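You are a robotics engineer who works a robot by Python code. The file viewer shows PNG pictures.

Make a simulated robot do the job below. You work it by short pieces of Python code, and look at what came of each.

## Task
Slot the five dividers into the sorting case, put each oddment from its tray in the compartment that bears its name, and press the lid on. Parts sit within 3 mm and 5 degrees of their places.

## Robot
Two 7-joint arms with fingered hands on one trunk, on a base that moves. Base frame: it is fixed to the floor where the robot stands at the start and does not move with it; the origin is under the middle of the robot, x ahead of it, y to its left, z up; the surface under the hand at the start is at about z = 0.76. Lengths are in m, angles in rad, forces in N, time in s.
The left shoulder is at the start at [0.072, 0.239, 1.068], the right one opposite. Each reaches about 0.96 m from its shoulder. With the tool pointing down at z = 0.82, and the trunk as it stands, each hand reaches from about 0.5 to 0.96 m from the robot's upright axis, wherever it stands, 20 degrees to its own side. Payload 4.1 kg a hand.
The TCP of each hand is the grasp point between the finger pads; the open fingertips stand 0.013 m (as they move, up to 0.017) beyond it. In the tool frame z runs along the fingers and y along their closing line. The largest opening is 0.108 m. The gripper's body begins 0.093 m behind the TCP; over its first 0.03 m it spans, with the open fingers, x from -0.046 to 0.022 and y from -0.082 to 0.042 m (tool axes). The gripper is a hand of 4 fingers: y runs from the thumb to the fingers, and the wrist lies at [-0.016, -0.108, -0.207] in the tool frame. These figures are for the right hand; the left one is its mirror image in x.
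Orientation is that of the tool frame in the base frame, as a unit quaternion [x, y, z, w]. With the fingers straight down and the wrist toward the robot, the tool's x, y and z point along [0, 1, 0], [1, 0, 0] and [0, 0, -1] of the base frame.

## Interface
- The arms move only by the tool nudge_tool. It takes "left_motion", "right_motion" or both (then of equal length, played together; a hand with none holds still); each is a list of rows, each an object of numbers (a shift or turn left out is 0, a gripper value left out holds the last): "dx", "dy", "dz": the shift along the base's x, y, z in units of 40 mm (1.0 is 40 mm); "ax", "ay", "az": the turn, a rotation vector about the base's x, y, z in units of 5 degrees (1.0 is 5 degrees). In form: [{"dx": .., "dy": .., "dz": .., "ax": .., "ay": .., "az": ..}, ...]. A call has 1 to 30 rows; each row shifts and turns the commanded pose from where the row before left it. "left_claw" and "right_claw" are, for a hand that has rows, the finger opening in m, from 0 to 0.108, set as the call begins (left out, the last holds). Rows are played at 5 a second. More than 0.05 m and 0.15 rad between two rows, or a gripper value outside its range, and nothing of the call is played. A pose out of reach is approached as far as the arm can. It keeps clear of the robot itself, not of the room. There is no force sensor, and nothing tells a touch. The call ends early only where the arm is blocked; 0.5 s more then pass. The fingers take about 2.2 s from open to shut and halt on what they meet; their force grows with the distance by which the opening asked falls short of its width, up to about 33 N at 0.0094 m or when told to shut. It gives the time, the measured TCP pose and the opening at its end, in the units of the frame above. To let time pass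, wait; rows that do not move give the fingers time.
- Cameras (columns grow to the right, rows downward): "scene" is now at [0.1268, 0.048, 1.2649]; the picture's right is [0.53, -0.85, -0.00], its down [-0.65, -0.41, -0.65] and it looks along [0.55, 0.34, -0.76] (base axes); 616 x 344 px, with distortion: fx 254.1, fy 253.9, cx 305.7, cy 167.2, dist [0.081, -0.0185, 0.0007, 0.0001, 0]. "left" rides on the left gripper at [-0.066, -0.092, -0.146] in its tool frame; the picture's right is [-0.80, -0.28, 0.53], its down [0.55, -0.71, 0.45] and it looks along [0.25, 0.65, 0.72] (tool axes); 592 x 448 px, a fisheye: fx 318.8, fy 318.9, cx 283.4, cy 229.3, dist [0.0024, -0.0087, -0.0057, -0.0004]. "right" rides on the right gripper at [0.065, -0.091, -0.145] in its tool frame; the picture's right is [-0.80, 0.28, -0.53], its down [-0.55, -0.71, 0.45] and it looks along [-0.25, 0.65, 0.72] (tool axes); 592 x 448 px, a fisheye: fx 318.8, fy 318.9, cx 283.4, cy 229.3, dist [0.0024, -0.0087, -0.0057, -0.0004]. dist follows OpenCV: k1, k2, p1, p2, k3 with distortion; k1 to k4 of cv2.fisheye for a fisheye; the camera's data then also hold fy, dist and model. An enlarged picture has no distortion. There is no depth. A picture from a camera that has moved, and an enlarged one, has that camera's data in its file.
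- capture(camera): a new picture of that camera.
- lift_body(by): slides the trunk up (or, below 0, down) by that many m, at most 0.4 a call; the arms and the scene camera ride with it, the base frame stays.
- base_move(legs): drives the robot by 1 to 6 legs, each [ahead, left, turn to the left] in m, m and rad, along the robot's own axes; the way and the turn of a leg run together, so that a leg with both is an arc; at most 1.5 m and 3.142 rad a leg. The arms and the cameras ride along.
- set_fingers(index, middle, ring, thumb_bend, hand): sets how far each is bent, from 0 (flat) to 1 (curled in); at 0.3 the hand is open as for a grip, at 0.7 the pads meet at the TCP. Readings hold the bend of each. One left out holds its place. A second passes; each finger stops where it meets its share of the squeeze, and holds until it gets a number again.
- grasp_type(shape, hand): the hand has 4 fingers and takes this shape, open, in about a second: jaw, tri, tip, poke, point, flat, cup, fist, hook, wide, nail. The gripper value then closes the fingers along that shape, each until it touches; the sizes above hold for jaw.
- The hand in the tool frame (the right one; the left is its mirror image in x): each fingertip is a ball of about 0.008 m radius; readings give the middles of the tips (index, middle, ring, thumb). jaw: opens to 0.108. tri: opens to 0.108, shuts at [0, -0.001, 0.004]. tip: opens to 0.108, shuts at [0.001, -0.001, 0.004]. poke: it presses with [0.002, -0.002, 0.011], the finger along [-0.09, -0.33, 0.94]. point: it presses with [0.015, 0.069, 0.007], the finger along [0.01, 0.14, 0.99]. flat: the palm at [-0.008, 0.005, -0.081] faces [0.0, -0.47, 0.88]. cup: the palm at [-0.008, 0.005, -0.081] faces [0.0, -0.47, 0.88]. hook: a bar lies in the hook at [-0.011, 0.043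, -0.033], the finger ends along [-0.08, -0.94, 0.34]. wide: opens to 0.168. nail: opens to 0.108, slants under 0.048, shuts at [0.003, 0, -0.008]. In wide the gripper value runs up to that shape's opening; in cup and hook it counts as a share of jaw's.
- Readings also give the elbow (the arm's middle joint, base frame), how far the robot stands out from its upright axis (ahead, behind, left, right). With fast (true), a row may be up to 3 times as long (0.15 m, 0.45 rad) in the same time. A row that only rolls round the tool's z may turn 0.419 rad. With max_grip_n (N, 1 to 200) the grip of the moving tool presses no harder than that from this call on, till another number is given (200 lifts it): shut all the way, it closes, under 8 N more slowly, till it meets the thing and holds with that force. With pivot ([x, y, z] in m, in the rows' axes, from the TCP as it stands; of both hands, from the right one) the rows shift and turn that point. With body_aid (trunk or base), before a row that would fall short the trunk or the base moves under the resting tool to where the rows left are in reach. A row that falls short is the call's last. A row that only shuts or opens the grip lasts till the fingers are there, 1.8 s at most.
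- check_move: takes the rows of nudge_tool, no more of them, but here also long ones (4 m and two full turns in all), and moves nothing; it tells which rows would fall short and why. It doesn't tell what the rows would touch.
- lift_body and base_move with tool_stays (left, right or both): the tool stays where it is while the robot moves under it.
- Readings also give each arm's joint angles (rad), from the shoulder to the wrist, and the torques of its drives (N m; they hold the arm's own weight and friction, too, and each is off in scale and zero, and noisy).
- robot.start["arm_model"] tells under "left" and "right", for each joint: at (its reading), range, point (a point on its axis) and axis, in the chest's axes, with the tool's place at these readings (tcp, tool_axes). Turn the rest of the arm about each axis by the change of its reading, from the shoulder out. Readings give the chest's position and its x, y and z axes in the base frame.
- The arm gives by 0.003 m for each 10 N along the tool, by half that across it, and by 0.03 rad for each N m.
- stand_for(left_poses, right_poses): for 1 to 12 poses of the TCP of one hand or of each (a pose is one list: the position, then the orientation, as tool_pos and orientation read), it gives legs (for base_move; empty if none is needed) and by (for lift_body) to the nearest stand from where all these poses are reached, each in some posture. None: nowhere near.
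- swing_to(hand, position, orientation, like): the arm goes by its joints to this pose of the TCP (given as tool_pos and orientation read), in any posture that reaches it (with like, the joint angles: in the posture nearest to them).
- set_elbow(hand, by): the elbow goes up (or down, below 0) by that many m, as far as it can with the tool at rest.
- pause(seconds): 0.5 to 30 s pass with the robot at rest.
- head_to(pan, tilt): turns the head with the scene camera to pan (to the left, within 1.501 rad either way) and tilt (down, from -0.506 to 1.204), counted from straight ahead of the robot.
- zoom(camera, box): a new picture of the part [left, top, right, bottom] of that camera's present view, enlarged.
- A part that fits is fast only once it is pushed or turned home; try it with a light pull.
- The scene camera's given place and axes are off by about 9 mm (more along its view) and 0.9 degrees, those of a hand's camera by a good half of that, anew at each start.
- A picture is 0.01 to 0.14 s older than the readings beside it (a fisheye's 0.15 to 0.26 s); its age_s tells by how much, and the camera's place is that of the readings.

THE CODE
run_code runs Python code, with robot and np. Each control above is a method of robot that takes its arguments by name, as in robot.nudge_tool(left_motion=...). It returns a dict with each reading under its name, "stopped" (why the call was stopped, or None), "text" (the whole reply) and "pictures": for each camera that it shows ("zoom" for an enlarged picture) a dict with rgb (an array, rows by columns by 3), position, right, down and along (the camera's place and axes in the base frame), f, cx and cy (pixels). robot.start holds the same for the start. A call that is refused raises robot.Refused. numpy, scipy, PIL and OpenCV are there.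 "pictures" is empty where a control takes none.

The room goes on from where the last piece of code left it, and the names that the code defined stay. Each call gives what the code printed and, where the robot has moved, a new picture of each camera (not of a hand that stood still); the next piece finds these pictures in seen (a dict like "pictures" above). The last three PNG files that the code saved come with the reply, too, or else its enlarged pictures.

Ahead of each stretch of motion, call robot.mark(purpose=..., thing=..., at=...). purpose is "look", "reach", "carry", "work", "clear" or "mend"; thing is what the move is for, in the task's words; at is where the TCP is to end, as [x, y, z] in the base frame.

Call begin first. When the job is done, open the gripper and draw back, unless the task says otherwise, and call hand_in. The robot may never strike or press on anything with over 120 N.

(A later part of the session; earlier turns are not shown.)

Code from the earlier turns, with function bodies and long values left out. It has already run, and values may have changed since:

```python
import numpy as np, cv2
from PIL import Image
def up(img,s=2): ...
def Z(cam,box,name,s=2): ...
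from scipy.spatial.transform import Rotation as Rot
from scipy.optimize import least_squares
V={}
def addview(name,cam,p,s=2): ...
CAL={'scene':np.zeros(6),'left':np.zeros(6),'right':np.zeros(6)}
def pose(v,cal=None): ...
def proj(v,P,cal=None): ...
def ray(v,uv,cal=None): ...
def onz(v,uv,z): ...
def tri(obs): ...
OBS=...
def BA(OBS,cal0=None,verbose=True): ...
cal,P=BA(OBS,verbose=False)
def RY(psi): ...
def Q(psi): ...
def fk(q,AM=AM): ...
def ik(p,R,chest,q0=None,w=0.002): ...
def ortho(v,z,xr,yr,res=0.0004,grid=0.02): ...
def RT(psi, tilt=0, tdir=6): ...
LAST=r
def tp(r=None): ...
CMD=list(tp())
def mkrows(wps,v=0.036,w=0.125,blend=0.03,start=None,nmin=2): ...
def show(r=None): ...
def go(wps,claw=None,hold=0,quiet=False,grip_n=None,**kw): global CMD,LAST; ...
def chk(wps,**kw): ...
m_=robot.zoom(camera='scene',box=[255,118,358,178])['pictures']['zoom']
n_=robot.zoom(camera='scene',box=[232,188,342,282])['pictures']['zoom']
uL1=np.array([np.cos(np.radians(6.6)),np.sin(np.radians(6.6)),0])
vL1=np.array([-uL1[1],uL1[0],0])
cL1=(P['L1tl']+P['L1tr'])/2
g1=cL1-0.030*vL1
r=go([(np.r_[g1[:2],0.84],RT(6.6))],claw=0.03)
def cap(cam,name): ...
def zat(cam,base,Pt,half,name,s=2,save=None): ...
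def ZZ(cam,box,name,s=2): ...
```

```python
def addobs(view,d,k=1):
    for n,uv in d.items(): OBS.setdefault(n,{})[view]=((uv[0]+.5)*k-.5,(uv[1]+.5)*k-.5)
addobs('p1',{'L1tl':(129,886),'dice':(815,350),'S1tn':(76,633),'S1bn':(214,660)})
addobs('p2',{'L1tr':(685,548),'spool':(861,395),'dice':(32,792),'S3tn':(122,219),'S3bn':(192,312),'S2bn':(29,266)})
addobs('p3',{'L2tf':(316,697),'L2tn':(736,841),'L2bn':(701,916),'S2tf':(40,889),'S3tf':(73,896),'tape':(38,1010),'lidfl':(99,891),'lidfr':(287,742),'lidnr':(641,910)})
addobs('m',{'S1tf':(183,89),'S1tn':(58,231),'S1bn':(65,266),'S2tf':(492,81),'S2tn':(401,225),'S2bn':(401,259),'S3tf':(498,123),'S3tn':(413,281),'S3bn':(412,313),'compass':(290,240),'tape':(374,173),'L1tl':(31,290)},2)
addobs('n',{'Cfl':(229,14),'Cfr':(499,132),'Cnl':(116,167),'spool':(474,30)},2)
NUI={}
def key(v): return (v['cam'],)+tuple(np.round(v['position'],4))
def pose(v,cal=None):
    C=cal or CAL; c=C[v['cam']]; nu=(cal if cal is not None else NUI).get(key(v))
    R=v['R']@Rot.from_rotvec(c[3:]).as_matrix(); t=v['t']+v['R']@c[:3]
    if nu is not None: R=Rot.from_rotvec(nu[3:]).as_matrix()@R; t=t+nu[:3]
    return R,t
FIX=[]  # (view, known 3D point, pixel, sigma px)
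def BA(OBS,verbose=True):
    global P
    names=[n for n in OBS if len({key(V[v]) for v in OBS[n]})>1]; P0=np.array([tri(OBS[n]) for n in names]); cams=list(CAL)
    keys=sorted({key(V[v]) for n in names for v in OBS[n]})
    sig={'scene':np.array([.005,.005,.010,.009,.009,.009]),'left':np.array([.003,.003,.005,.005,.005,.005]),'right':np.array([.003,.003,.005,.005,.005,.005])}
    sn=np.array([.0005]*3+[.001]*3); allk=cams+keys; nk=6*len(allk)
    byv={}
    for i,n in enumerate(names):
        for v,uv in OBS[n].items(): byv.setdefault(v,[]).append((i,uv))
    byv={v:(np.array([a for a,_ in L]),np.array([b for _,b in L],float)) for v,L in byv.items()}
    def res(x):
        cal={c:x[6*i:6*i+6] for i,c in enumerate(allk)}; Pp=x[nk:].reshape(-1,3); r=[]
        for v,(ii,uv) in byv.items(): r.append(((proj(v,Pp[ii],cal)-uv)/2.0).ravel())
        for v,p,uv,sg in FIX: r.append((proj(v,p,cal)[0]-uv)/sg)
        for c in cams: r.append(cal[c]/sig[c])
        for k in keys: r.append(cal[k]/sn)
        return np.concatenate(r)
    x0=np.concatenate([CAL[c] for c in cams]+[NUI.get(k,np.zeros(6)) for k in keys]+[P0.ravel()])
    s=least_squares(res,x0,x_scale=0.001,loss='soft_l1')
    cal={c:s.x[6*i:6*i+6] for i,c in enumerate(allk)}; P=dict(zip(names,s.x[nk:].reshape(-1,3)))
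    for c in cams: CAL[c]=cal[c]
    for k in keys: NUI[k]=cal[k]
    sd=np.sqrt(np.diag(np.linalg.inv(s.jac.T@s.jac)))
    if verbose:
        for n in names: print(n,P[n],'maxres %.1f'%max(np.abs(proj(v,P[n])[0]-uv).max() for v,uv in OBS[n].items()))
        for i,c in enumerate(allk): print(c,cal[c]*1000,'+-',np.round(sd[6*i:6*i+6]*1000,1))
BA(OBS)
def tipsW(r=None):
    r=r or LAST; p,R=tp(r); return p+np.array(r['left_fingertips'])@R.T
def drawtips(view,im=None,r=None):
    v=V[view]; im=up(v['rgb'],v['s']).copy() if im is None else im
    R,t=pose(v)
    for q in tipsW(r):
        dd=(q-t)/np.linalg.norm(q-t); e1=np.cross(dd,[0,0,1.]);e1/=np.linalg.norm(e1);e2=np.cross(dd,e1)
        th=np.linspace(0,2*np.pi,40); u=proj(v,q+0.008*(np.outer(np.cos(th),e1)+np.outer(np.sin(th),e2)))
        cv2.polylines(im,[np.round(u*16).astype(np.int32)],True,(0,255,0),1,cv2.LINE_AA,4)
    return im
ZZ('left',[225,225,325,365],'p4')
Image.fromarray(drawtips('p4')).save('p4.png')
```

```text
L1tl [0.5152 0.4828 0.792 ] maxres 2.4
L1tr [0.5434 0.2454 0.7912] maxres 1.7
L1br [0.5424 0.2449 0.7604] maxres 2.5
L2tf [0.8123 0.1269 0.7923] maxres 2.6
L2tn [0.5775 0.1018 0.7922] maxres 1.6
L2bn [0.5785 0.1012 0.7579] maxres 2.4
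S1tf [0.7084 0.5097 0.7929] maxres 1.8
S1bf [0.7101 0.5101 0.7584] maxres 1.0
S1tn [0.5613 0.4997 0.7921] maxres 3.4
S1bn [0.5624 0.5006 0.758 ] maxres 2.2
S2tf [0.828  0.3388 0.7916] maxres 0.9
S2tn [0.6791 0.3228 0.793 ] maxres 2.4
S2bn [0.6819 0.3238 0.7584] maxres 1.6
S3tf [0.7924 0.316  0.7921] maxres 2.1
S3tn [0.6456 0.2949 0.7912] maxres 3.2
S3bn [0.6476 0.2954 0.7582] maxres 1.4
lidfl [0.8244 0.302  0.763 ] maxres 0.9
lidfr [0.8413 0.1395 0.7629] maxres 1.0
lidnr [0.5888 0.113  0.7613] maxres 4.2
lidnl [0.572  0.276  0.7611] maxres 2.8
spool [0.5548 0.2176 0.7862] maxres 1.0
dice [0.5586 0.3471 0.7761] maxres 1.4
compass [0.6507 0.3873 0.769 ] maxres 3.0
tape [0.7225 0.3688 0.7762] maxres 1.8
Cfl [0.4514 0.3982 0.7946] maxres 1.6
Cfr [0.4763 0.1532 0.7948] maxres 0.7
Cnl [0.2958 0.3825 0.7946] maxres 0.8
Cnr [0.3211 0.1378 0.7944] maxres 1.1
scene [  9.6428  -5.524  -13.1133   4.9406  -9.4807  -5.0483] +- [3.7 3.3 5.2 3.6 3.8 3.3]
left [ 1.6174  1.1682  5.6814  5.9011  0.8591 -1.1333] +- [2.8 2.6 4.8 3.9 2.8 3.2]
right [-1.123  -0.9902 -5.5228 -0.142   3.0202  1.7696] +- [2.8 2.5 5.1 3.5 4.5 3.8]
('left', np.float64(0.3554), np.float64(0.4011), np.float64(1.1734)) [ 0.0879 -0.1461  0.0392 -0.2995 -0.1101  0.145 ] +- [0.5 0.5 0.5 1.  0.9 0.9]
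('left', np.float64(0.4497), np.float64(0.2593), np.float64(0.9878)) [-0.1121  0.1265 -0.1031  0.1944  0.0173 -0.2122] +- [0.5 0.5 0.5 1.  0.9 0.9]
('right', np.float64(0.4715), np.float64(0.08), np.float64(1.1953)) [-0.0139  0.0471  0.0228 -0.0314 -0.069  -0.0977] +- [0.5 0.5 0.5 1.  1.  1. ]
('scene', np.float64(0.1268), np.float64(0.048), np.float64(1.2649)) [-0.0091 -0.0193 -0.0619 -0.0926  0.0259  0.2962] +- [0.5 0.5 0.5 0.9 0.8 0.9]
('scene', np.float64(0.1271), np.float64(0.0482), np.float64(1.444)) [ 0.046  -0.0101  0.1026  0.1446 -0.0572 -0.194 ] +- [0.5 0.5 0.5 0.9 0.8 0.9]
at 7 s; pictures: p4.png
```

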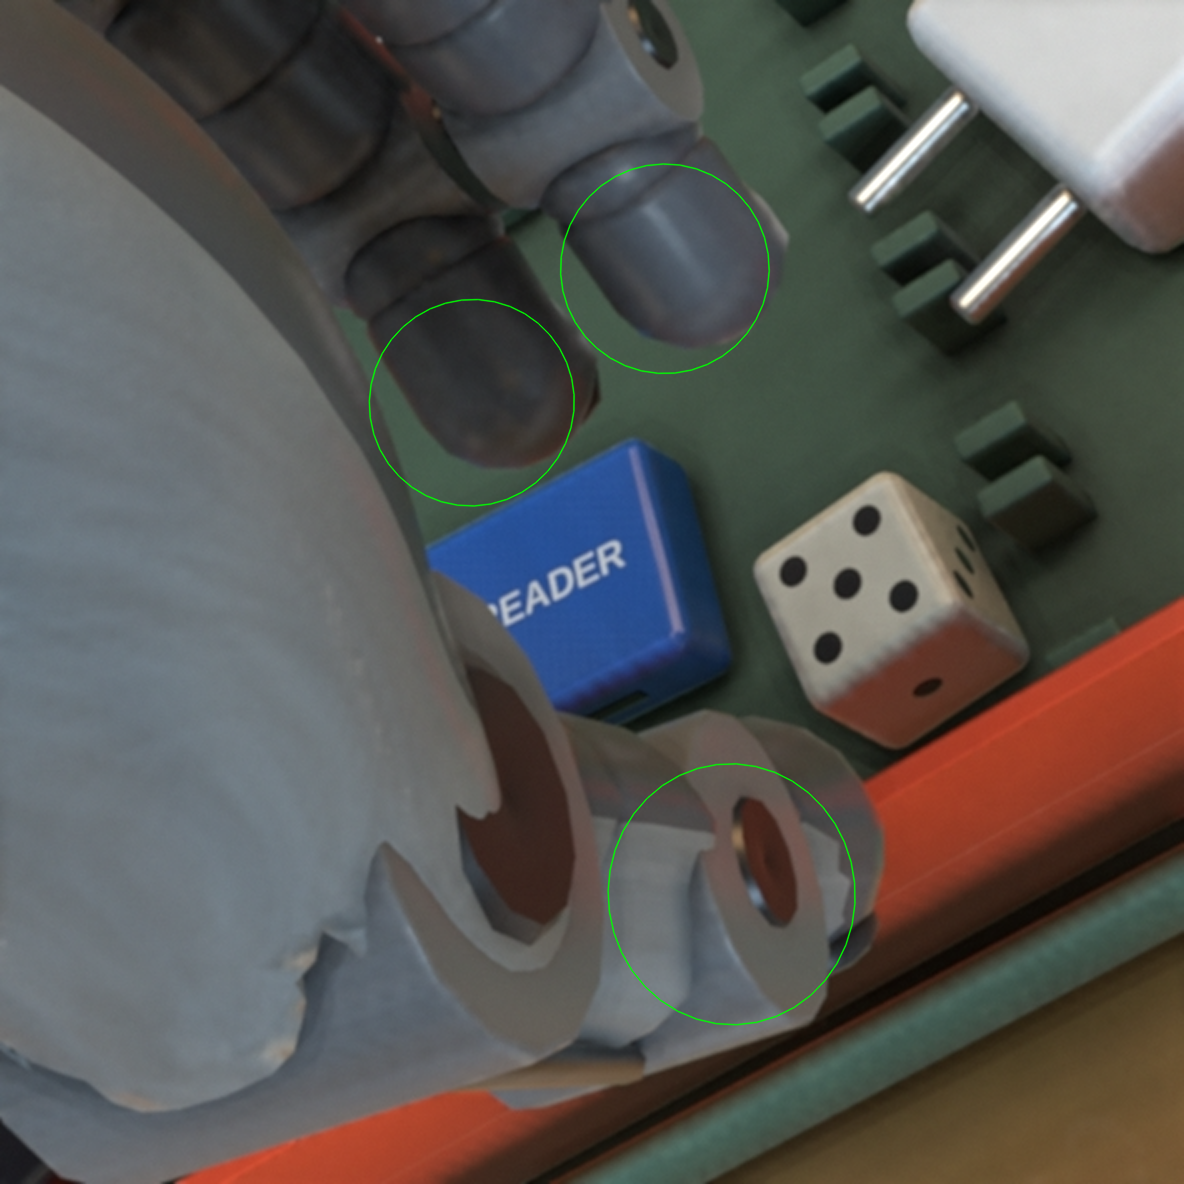

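```python
tw=tipsW()
FIX[:]=[('p4',tw[0],np.array([685,250.]),10),('p4',tw[1],np.array([500,370.]),10),('p4',tw[3],np.array([765,850.]),20)]
BA(OBS,verbose=False); print(CAL)
pr=np.array(LAST['right_tool_pos']);Rr=Rot.from_quat(LAST['right_orientation']).as_matrix(); twr=pr+np.array(LAST['right_fingertips'])@Rr.T
def drawballs(view,pts,rad=0.008,im=None):
    v=V[view]; im=up(v['rgb'],v['s']).copy() if im is None else im
    R,t=pose(v)
    for q in pts:
        dd=(q-t)/np.linalg.norm(q-t); e1=np.cross(dd,[0,0,1.]);e1/=np.linalg.norm(e1);e2=np.cross(dd,e1)
        th=np.linspace(0,2*np.pi,40); u=proj(v,q+rad*(np.outer(np.cos(th),e1)+np.outer(np.sin(th),e2)))
        cv2.polylines(im,[np.round(u*16).astype(np.int32)],True,(0,255,0),1,cv2.LINE_AA,4)
    return im
ZZ('scene',[440,62,520,125],'p5'); Image.fromarray(drawballs('p5',twr)).save('p5.png')
ZZ('right',[265,170,365,260],'p6'); Image.fromarray(drawballs('p6',twr)).save('p6.png')
Image.fromarray(drawtips('p4')).save('p4.png')
```

```text
{'scene': array([ 0.0074, -0.006 , -0.0161,  0.0048, -0.0098, -0.005 ]), 'left': array([-0.0002,  0.0026,  0.0026,  0.0056,  0.0011, -0.0011]), 'right': array([-0.0014, -0.0009, -0.0091, -0.0003,  0.0025,  0.0017])}
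at 7 s; pictures: p5.png, p6.png, p4.png
```

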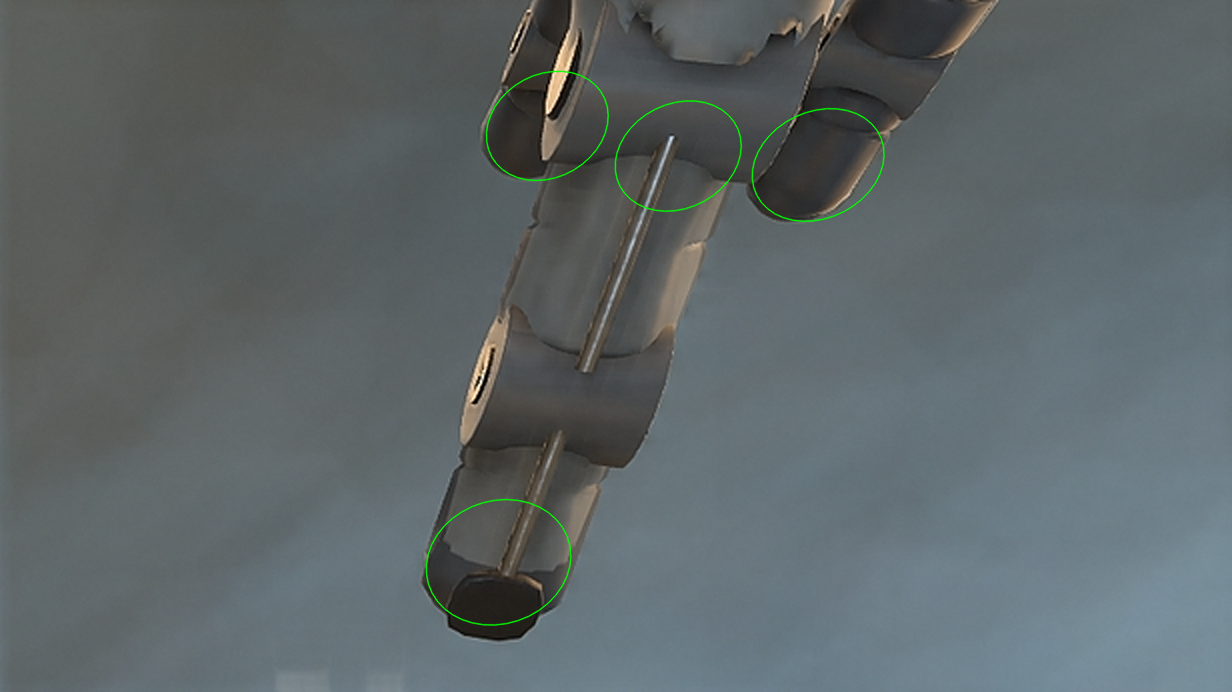

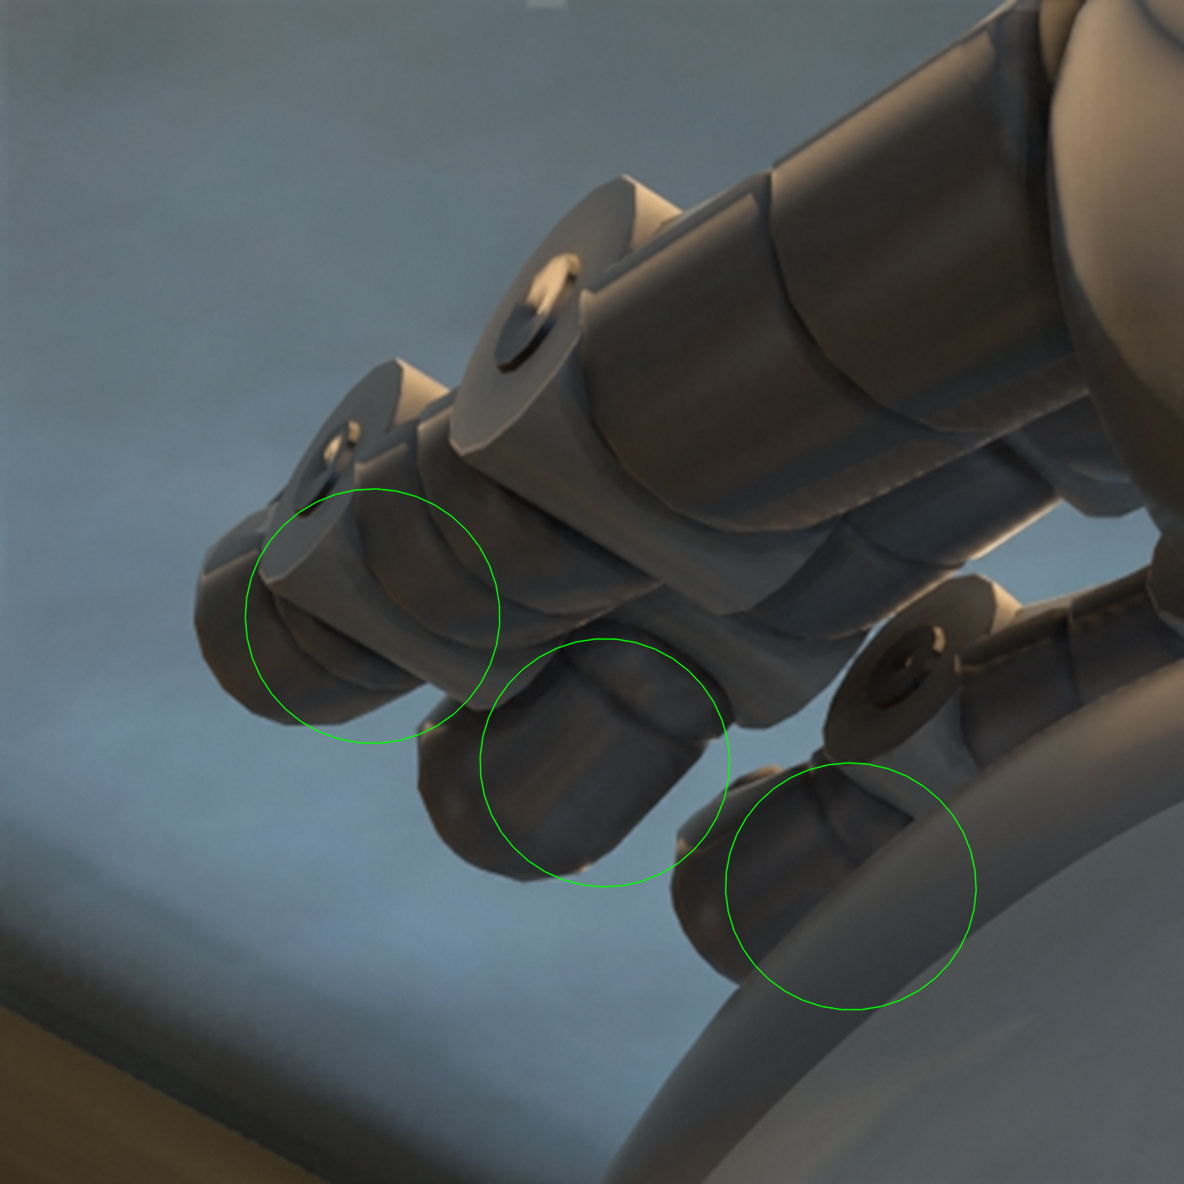

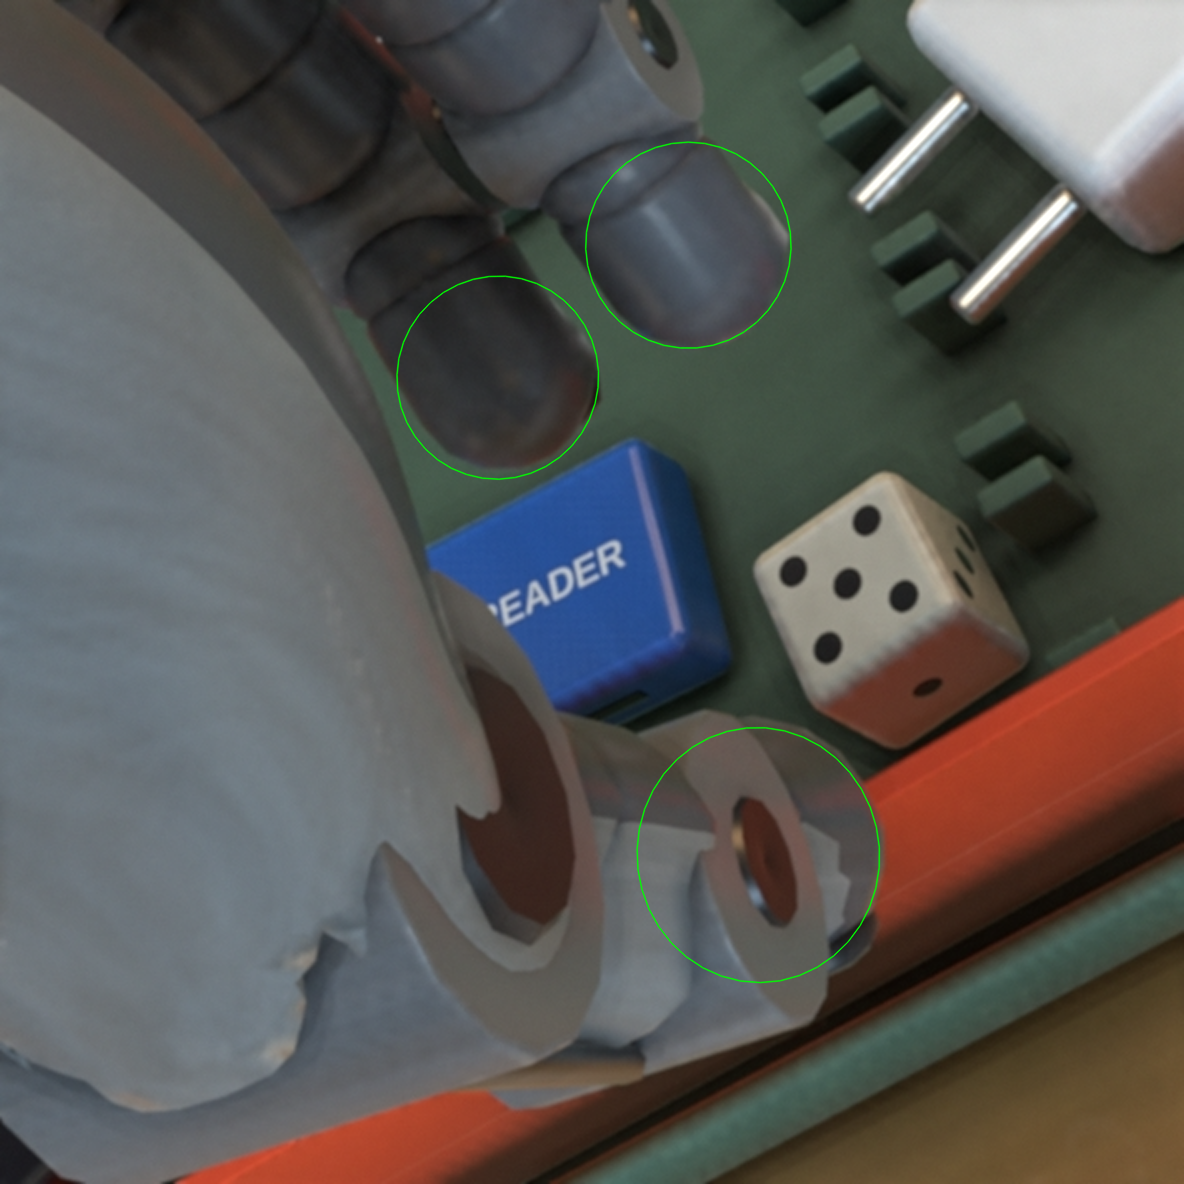

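```python
FIX+= [('p6',twr[0],np.array([316,603.]),12),('p6',twr[1],np.array([540,762.]),12),('p6',twr[2],np.array([790,885.]),15),
('p5',twr[3],np.array([492,570.]),7),('p5',twr[2],np.array([812,165.]),6),('p5',twr[0],np.array([541,123.]),6)]
BA(OBS)
ZZ('left',[400,220,470,290],'p7'); ZZ('left',[160,355,230,425],'p8');
for nm,pt in (('p7','L1tr'),('p8','L1tl')):
    im=up(V[nm]['rgb']).copy(); u=proj(nm,P[pt])[0]; cv2.drawMarker(im,tuple(int(round(x)) for x in u),(0,255,0),cv2.MARKER_CROSS,15,1); Image.fromarray(im).save(nm+'.png')
```

```text
L1tl [0.5118 0.4833 0.7959] maxres 2.4
L1tr [0.5397 0.2458 0.795 ] maxres 1.7
L1br [0.5387 0.2452 0.7643] maxres 2.5
L2tf [0.809  0.1268 0.7962] maxres 2.4
L2tn [0.5739 0.1018 0.7957] maxres 1.3
L2bn [0.5749 0.1012 0.7613] maxres 3.0
S1tf [0.7048 0.5099 0.7971] maxres 2.1
S1bf [0.7063 0.51   0.7629] maxres 0.7
S1tn [0.558  0.5001 0.796 ] maxres 3.5
S1bn [0.5591 0.501  0.7619] maxres 2.3
S2tf [0.8247 0.3389 0.7955] maxres 1.0
S2tn [0.6757 0.323  0.7969] maxres 2.6
S2bn [0.6784 0.324  0.7623] maxres 1.6
S3tf [0.7891 0.3161 0.7961] maxres 2.0
S3tn [0.6422 0.2952 0.795 ] maxres 3.4
S3bn [0.6441 0.2957 0.762 ] maxres 1.5
lidfl [0.8211 0.302  0.7669] maxres 0.8
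lidfr [0.8379 0.1393 0.7668] maxres 1.1
lidnr [0.5852 0.113  0.7648] maxres 3.6
lidnl [0.5683 0.2763 0.7649] maxres 2.8
spool [0.5511 0.2179 0.79  ] maxres 1.2
dice [0.5549 0.3475 0.7801] maxres 1.8
compass [0.6471 0.3876 0.7731] maxres 3.1
tape [0.7191 0.369  0.7801] maxres 1.7
Cfl [0.4479 0.3988 0.7982] maxres 1.6
Cfr [0.4725 0.1536 0.7986] maxres 0.8
Cnl [0.2922 0.3833 0.7981] maxres 0.7
Cnr [0.3166 0.1379 0.7995] maxres 1.6
scene [  6.3241  -5.223  -18.0055   5.5691  -8.5715  -4.4605] +- [2.2 1.8 1.2 2.7 3.  2.5]
left [-0.0702  2.6395  0.6817  7.3236  1.2843 -0.6151] +- [0.9 1.1 1.6 3.3 2.6 2.4]
right [  1.5739  -1.1876 -11.8535  -2.5626   3.0857   1.2669] +- [1.2 1.  2.2 3.4 4.  2.3]
('left', np.float64(0.3554), np.float64(0.4011), np.float64(1.1734)) [ 0.0574 -0.1945  0.0214 -0.3468 -0.0921  0.1223] +- [0.5 0.5 0.5 1.  0.9 0.9]
('left', np.float64(0.4497), np.float64(0.2593), np.float64(0.9878)) [-0.1182  0.2218 -0.0505  0.2375  0.0077 -0.2183] +- [0.5 0.5 0.5 1.  0.9 0.9]
('right', np.float64(0.4715), np.float64(0.08), np.float64(1.1953)) [-0.0608  0.5434 -0.1637  0.2529  0.1891  0.0739] +- [0.5 0.8 0.5 1.  1.  1. ]
('scene', np.float64(0.1268), np.float64(0.048), np.float64(1.2649)) [ 0.0006 -0.1997  0.0656 -0.2171 -0.2444  0.0328] +- [0.5 0.5 0.5 0.9 0.8 0.8]
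('scene', np.float64(0.1271), np.float64(0.0482), np.float64(1.444)) [ 0.0691 -0.085   0.1562  0.0178 -0.265  -0.4096] +- [0.5 0.5 0.5 0.9 0.9 0.9]
at 7 s; pictures: p7.png, p8.png
```

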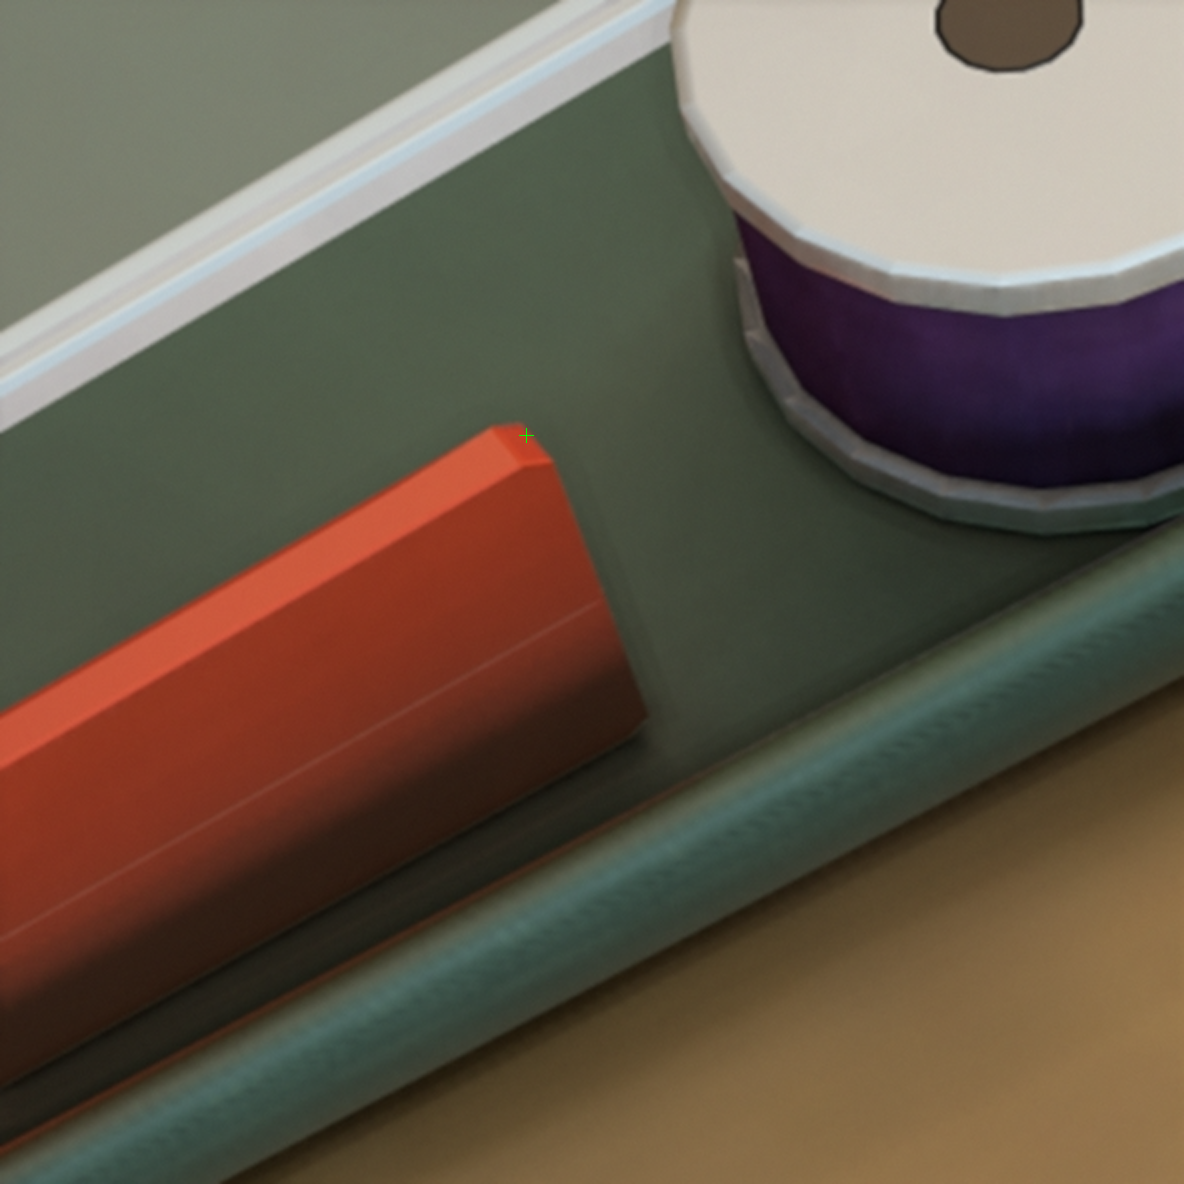

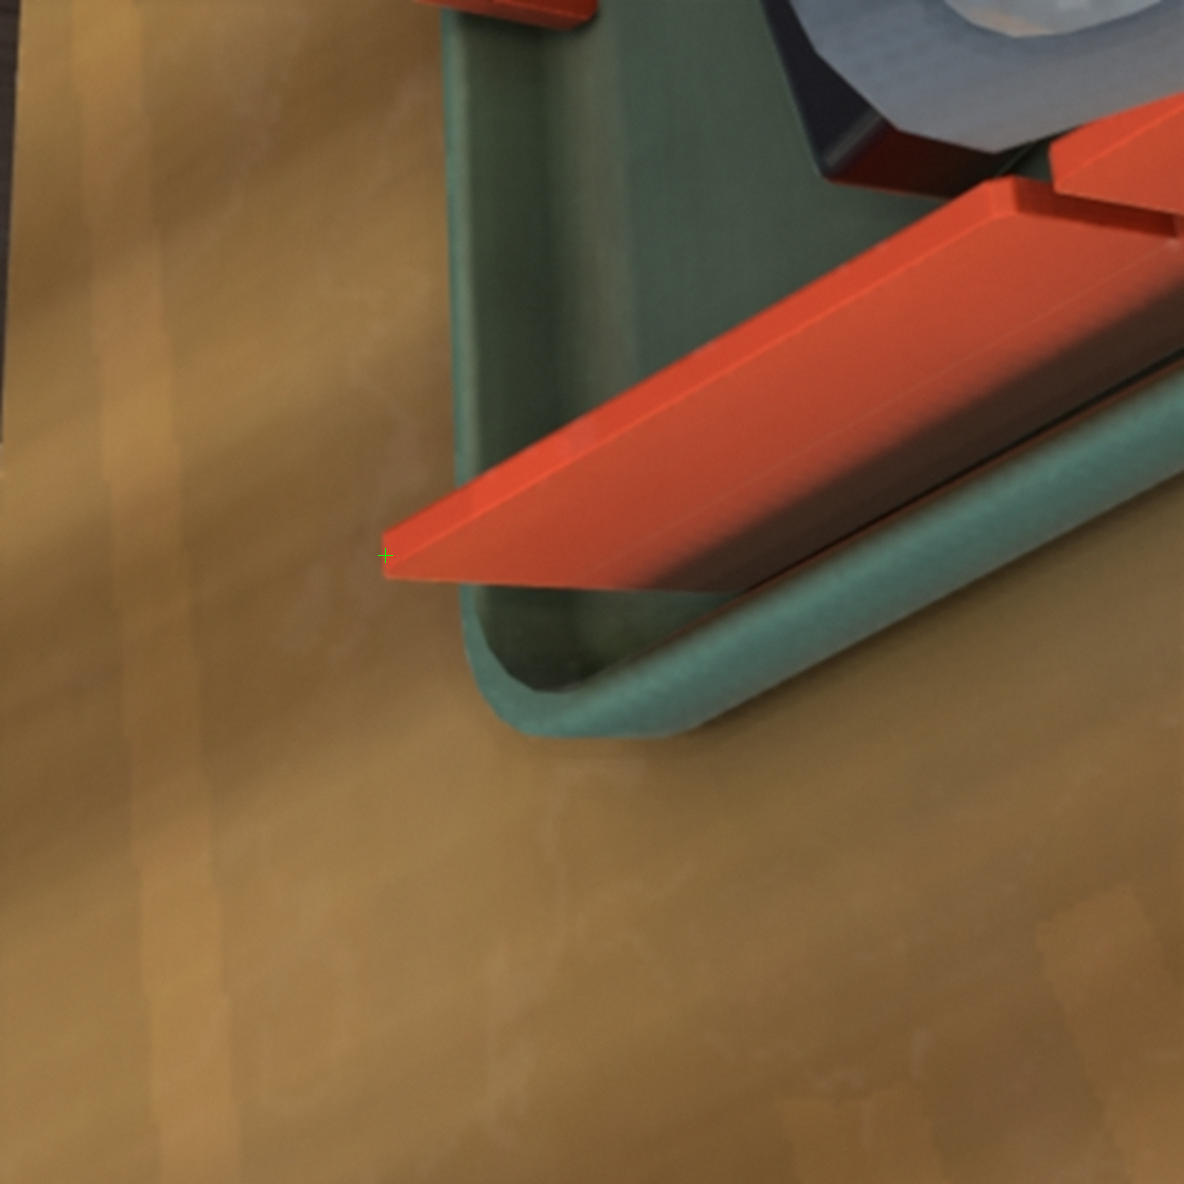

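```python
p,R=tp(); im=up(V['l1']['rgb']).copy()
for off,col in ((0.024,(0,255,0)),(-0.024,(255,255,0)),(-0.04,(0,255,255))):
    pts=np.array([[-0.12-off,0,-0.003],[0.12-off,0,-0.003],[0.12-off,0,0.031],[-0.12-off,0,0.031]])
    L=np.concatenate([np.linspace(pts[i],pts[(i+1)%4],20) for i in range(4)])
    u=proj('l1',p+L@R.T)*2+.5; cv2.polylines(im,[np.round(u).astype(np.int32)],True,col,1,cv2.LINE_AA)
Image.fromarray(im).save('t.png')
```

```text
at 7 s; pictures: t.png
```

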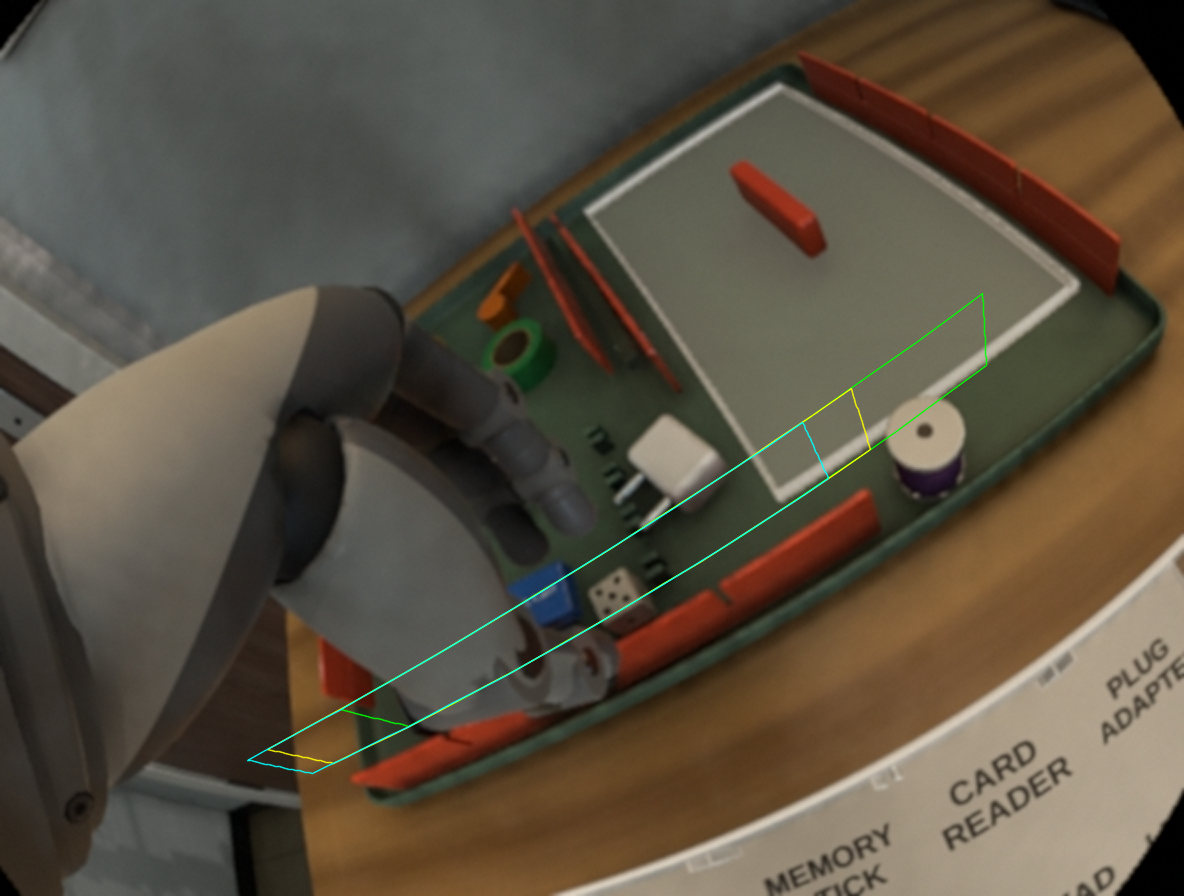

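```python
def sync():
    global CMD
    CMD=[tp()[0],CMD[1]]
sync()
def uv_(psi): a=np.radians(psi); return np.array([np.cos(a),np.sin(a),0]),np.array([-np.sin(a),np.cos(a),0])
cL1=(P['L1tl']+P['L1tr'])/2; u_,v_=uv_(6.7)
g1=cL1-0.036*v_; g1[2]=0.7938; print(g1)
r=go([(g1+[0,0,0.02],RT(6.7)),(g1,None)],claw=0.013,v=0.02,blend=0.01)
cap('left','l2')
ZZ('left',[235,240,335,340],'q1'); Image.fromarray(drawtips('q1')).save('q1.png')
ZZ('left',[365,175,445,255],'q2'); ZZ('left',[105,335,185,415],'q3');
```

```text
[0.5299 0.3288 0.7938]
t 8.6 stopped None pos [0.5283 0.3283 0.7936] err mm [-1.6 -0.5 -0.2] rot err deg [-0.09  0.08 -0.05] grip 0.0115 chest z 1.2478
 tips [[-0.0091, 0.0139, 0.0037], [0.01, 0.0141, 0.0051], [0.0268, -0.0081, -0.0587], [0.0003, -0.0167, 0.0038]] q [0.026, 0.646, -0.408, 2.079, 0.171, -1.288, 0.763] tau [13.49, 9.19, 7.09, 7.0, -1.56, 1.08, 0.14]
at 9 s; pictures: scene, left, q1.png, q2.png, q3.png
```

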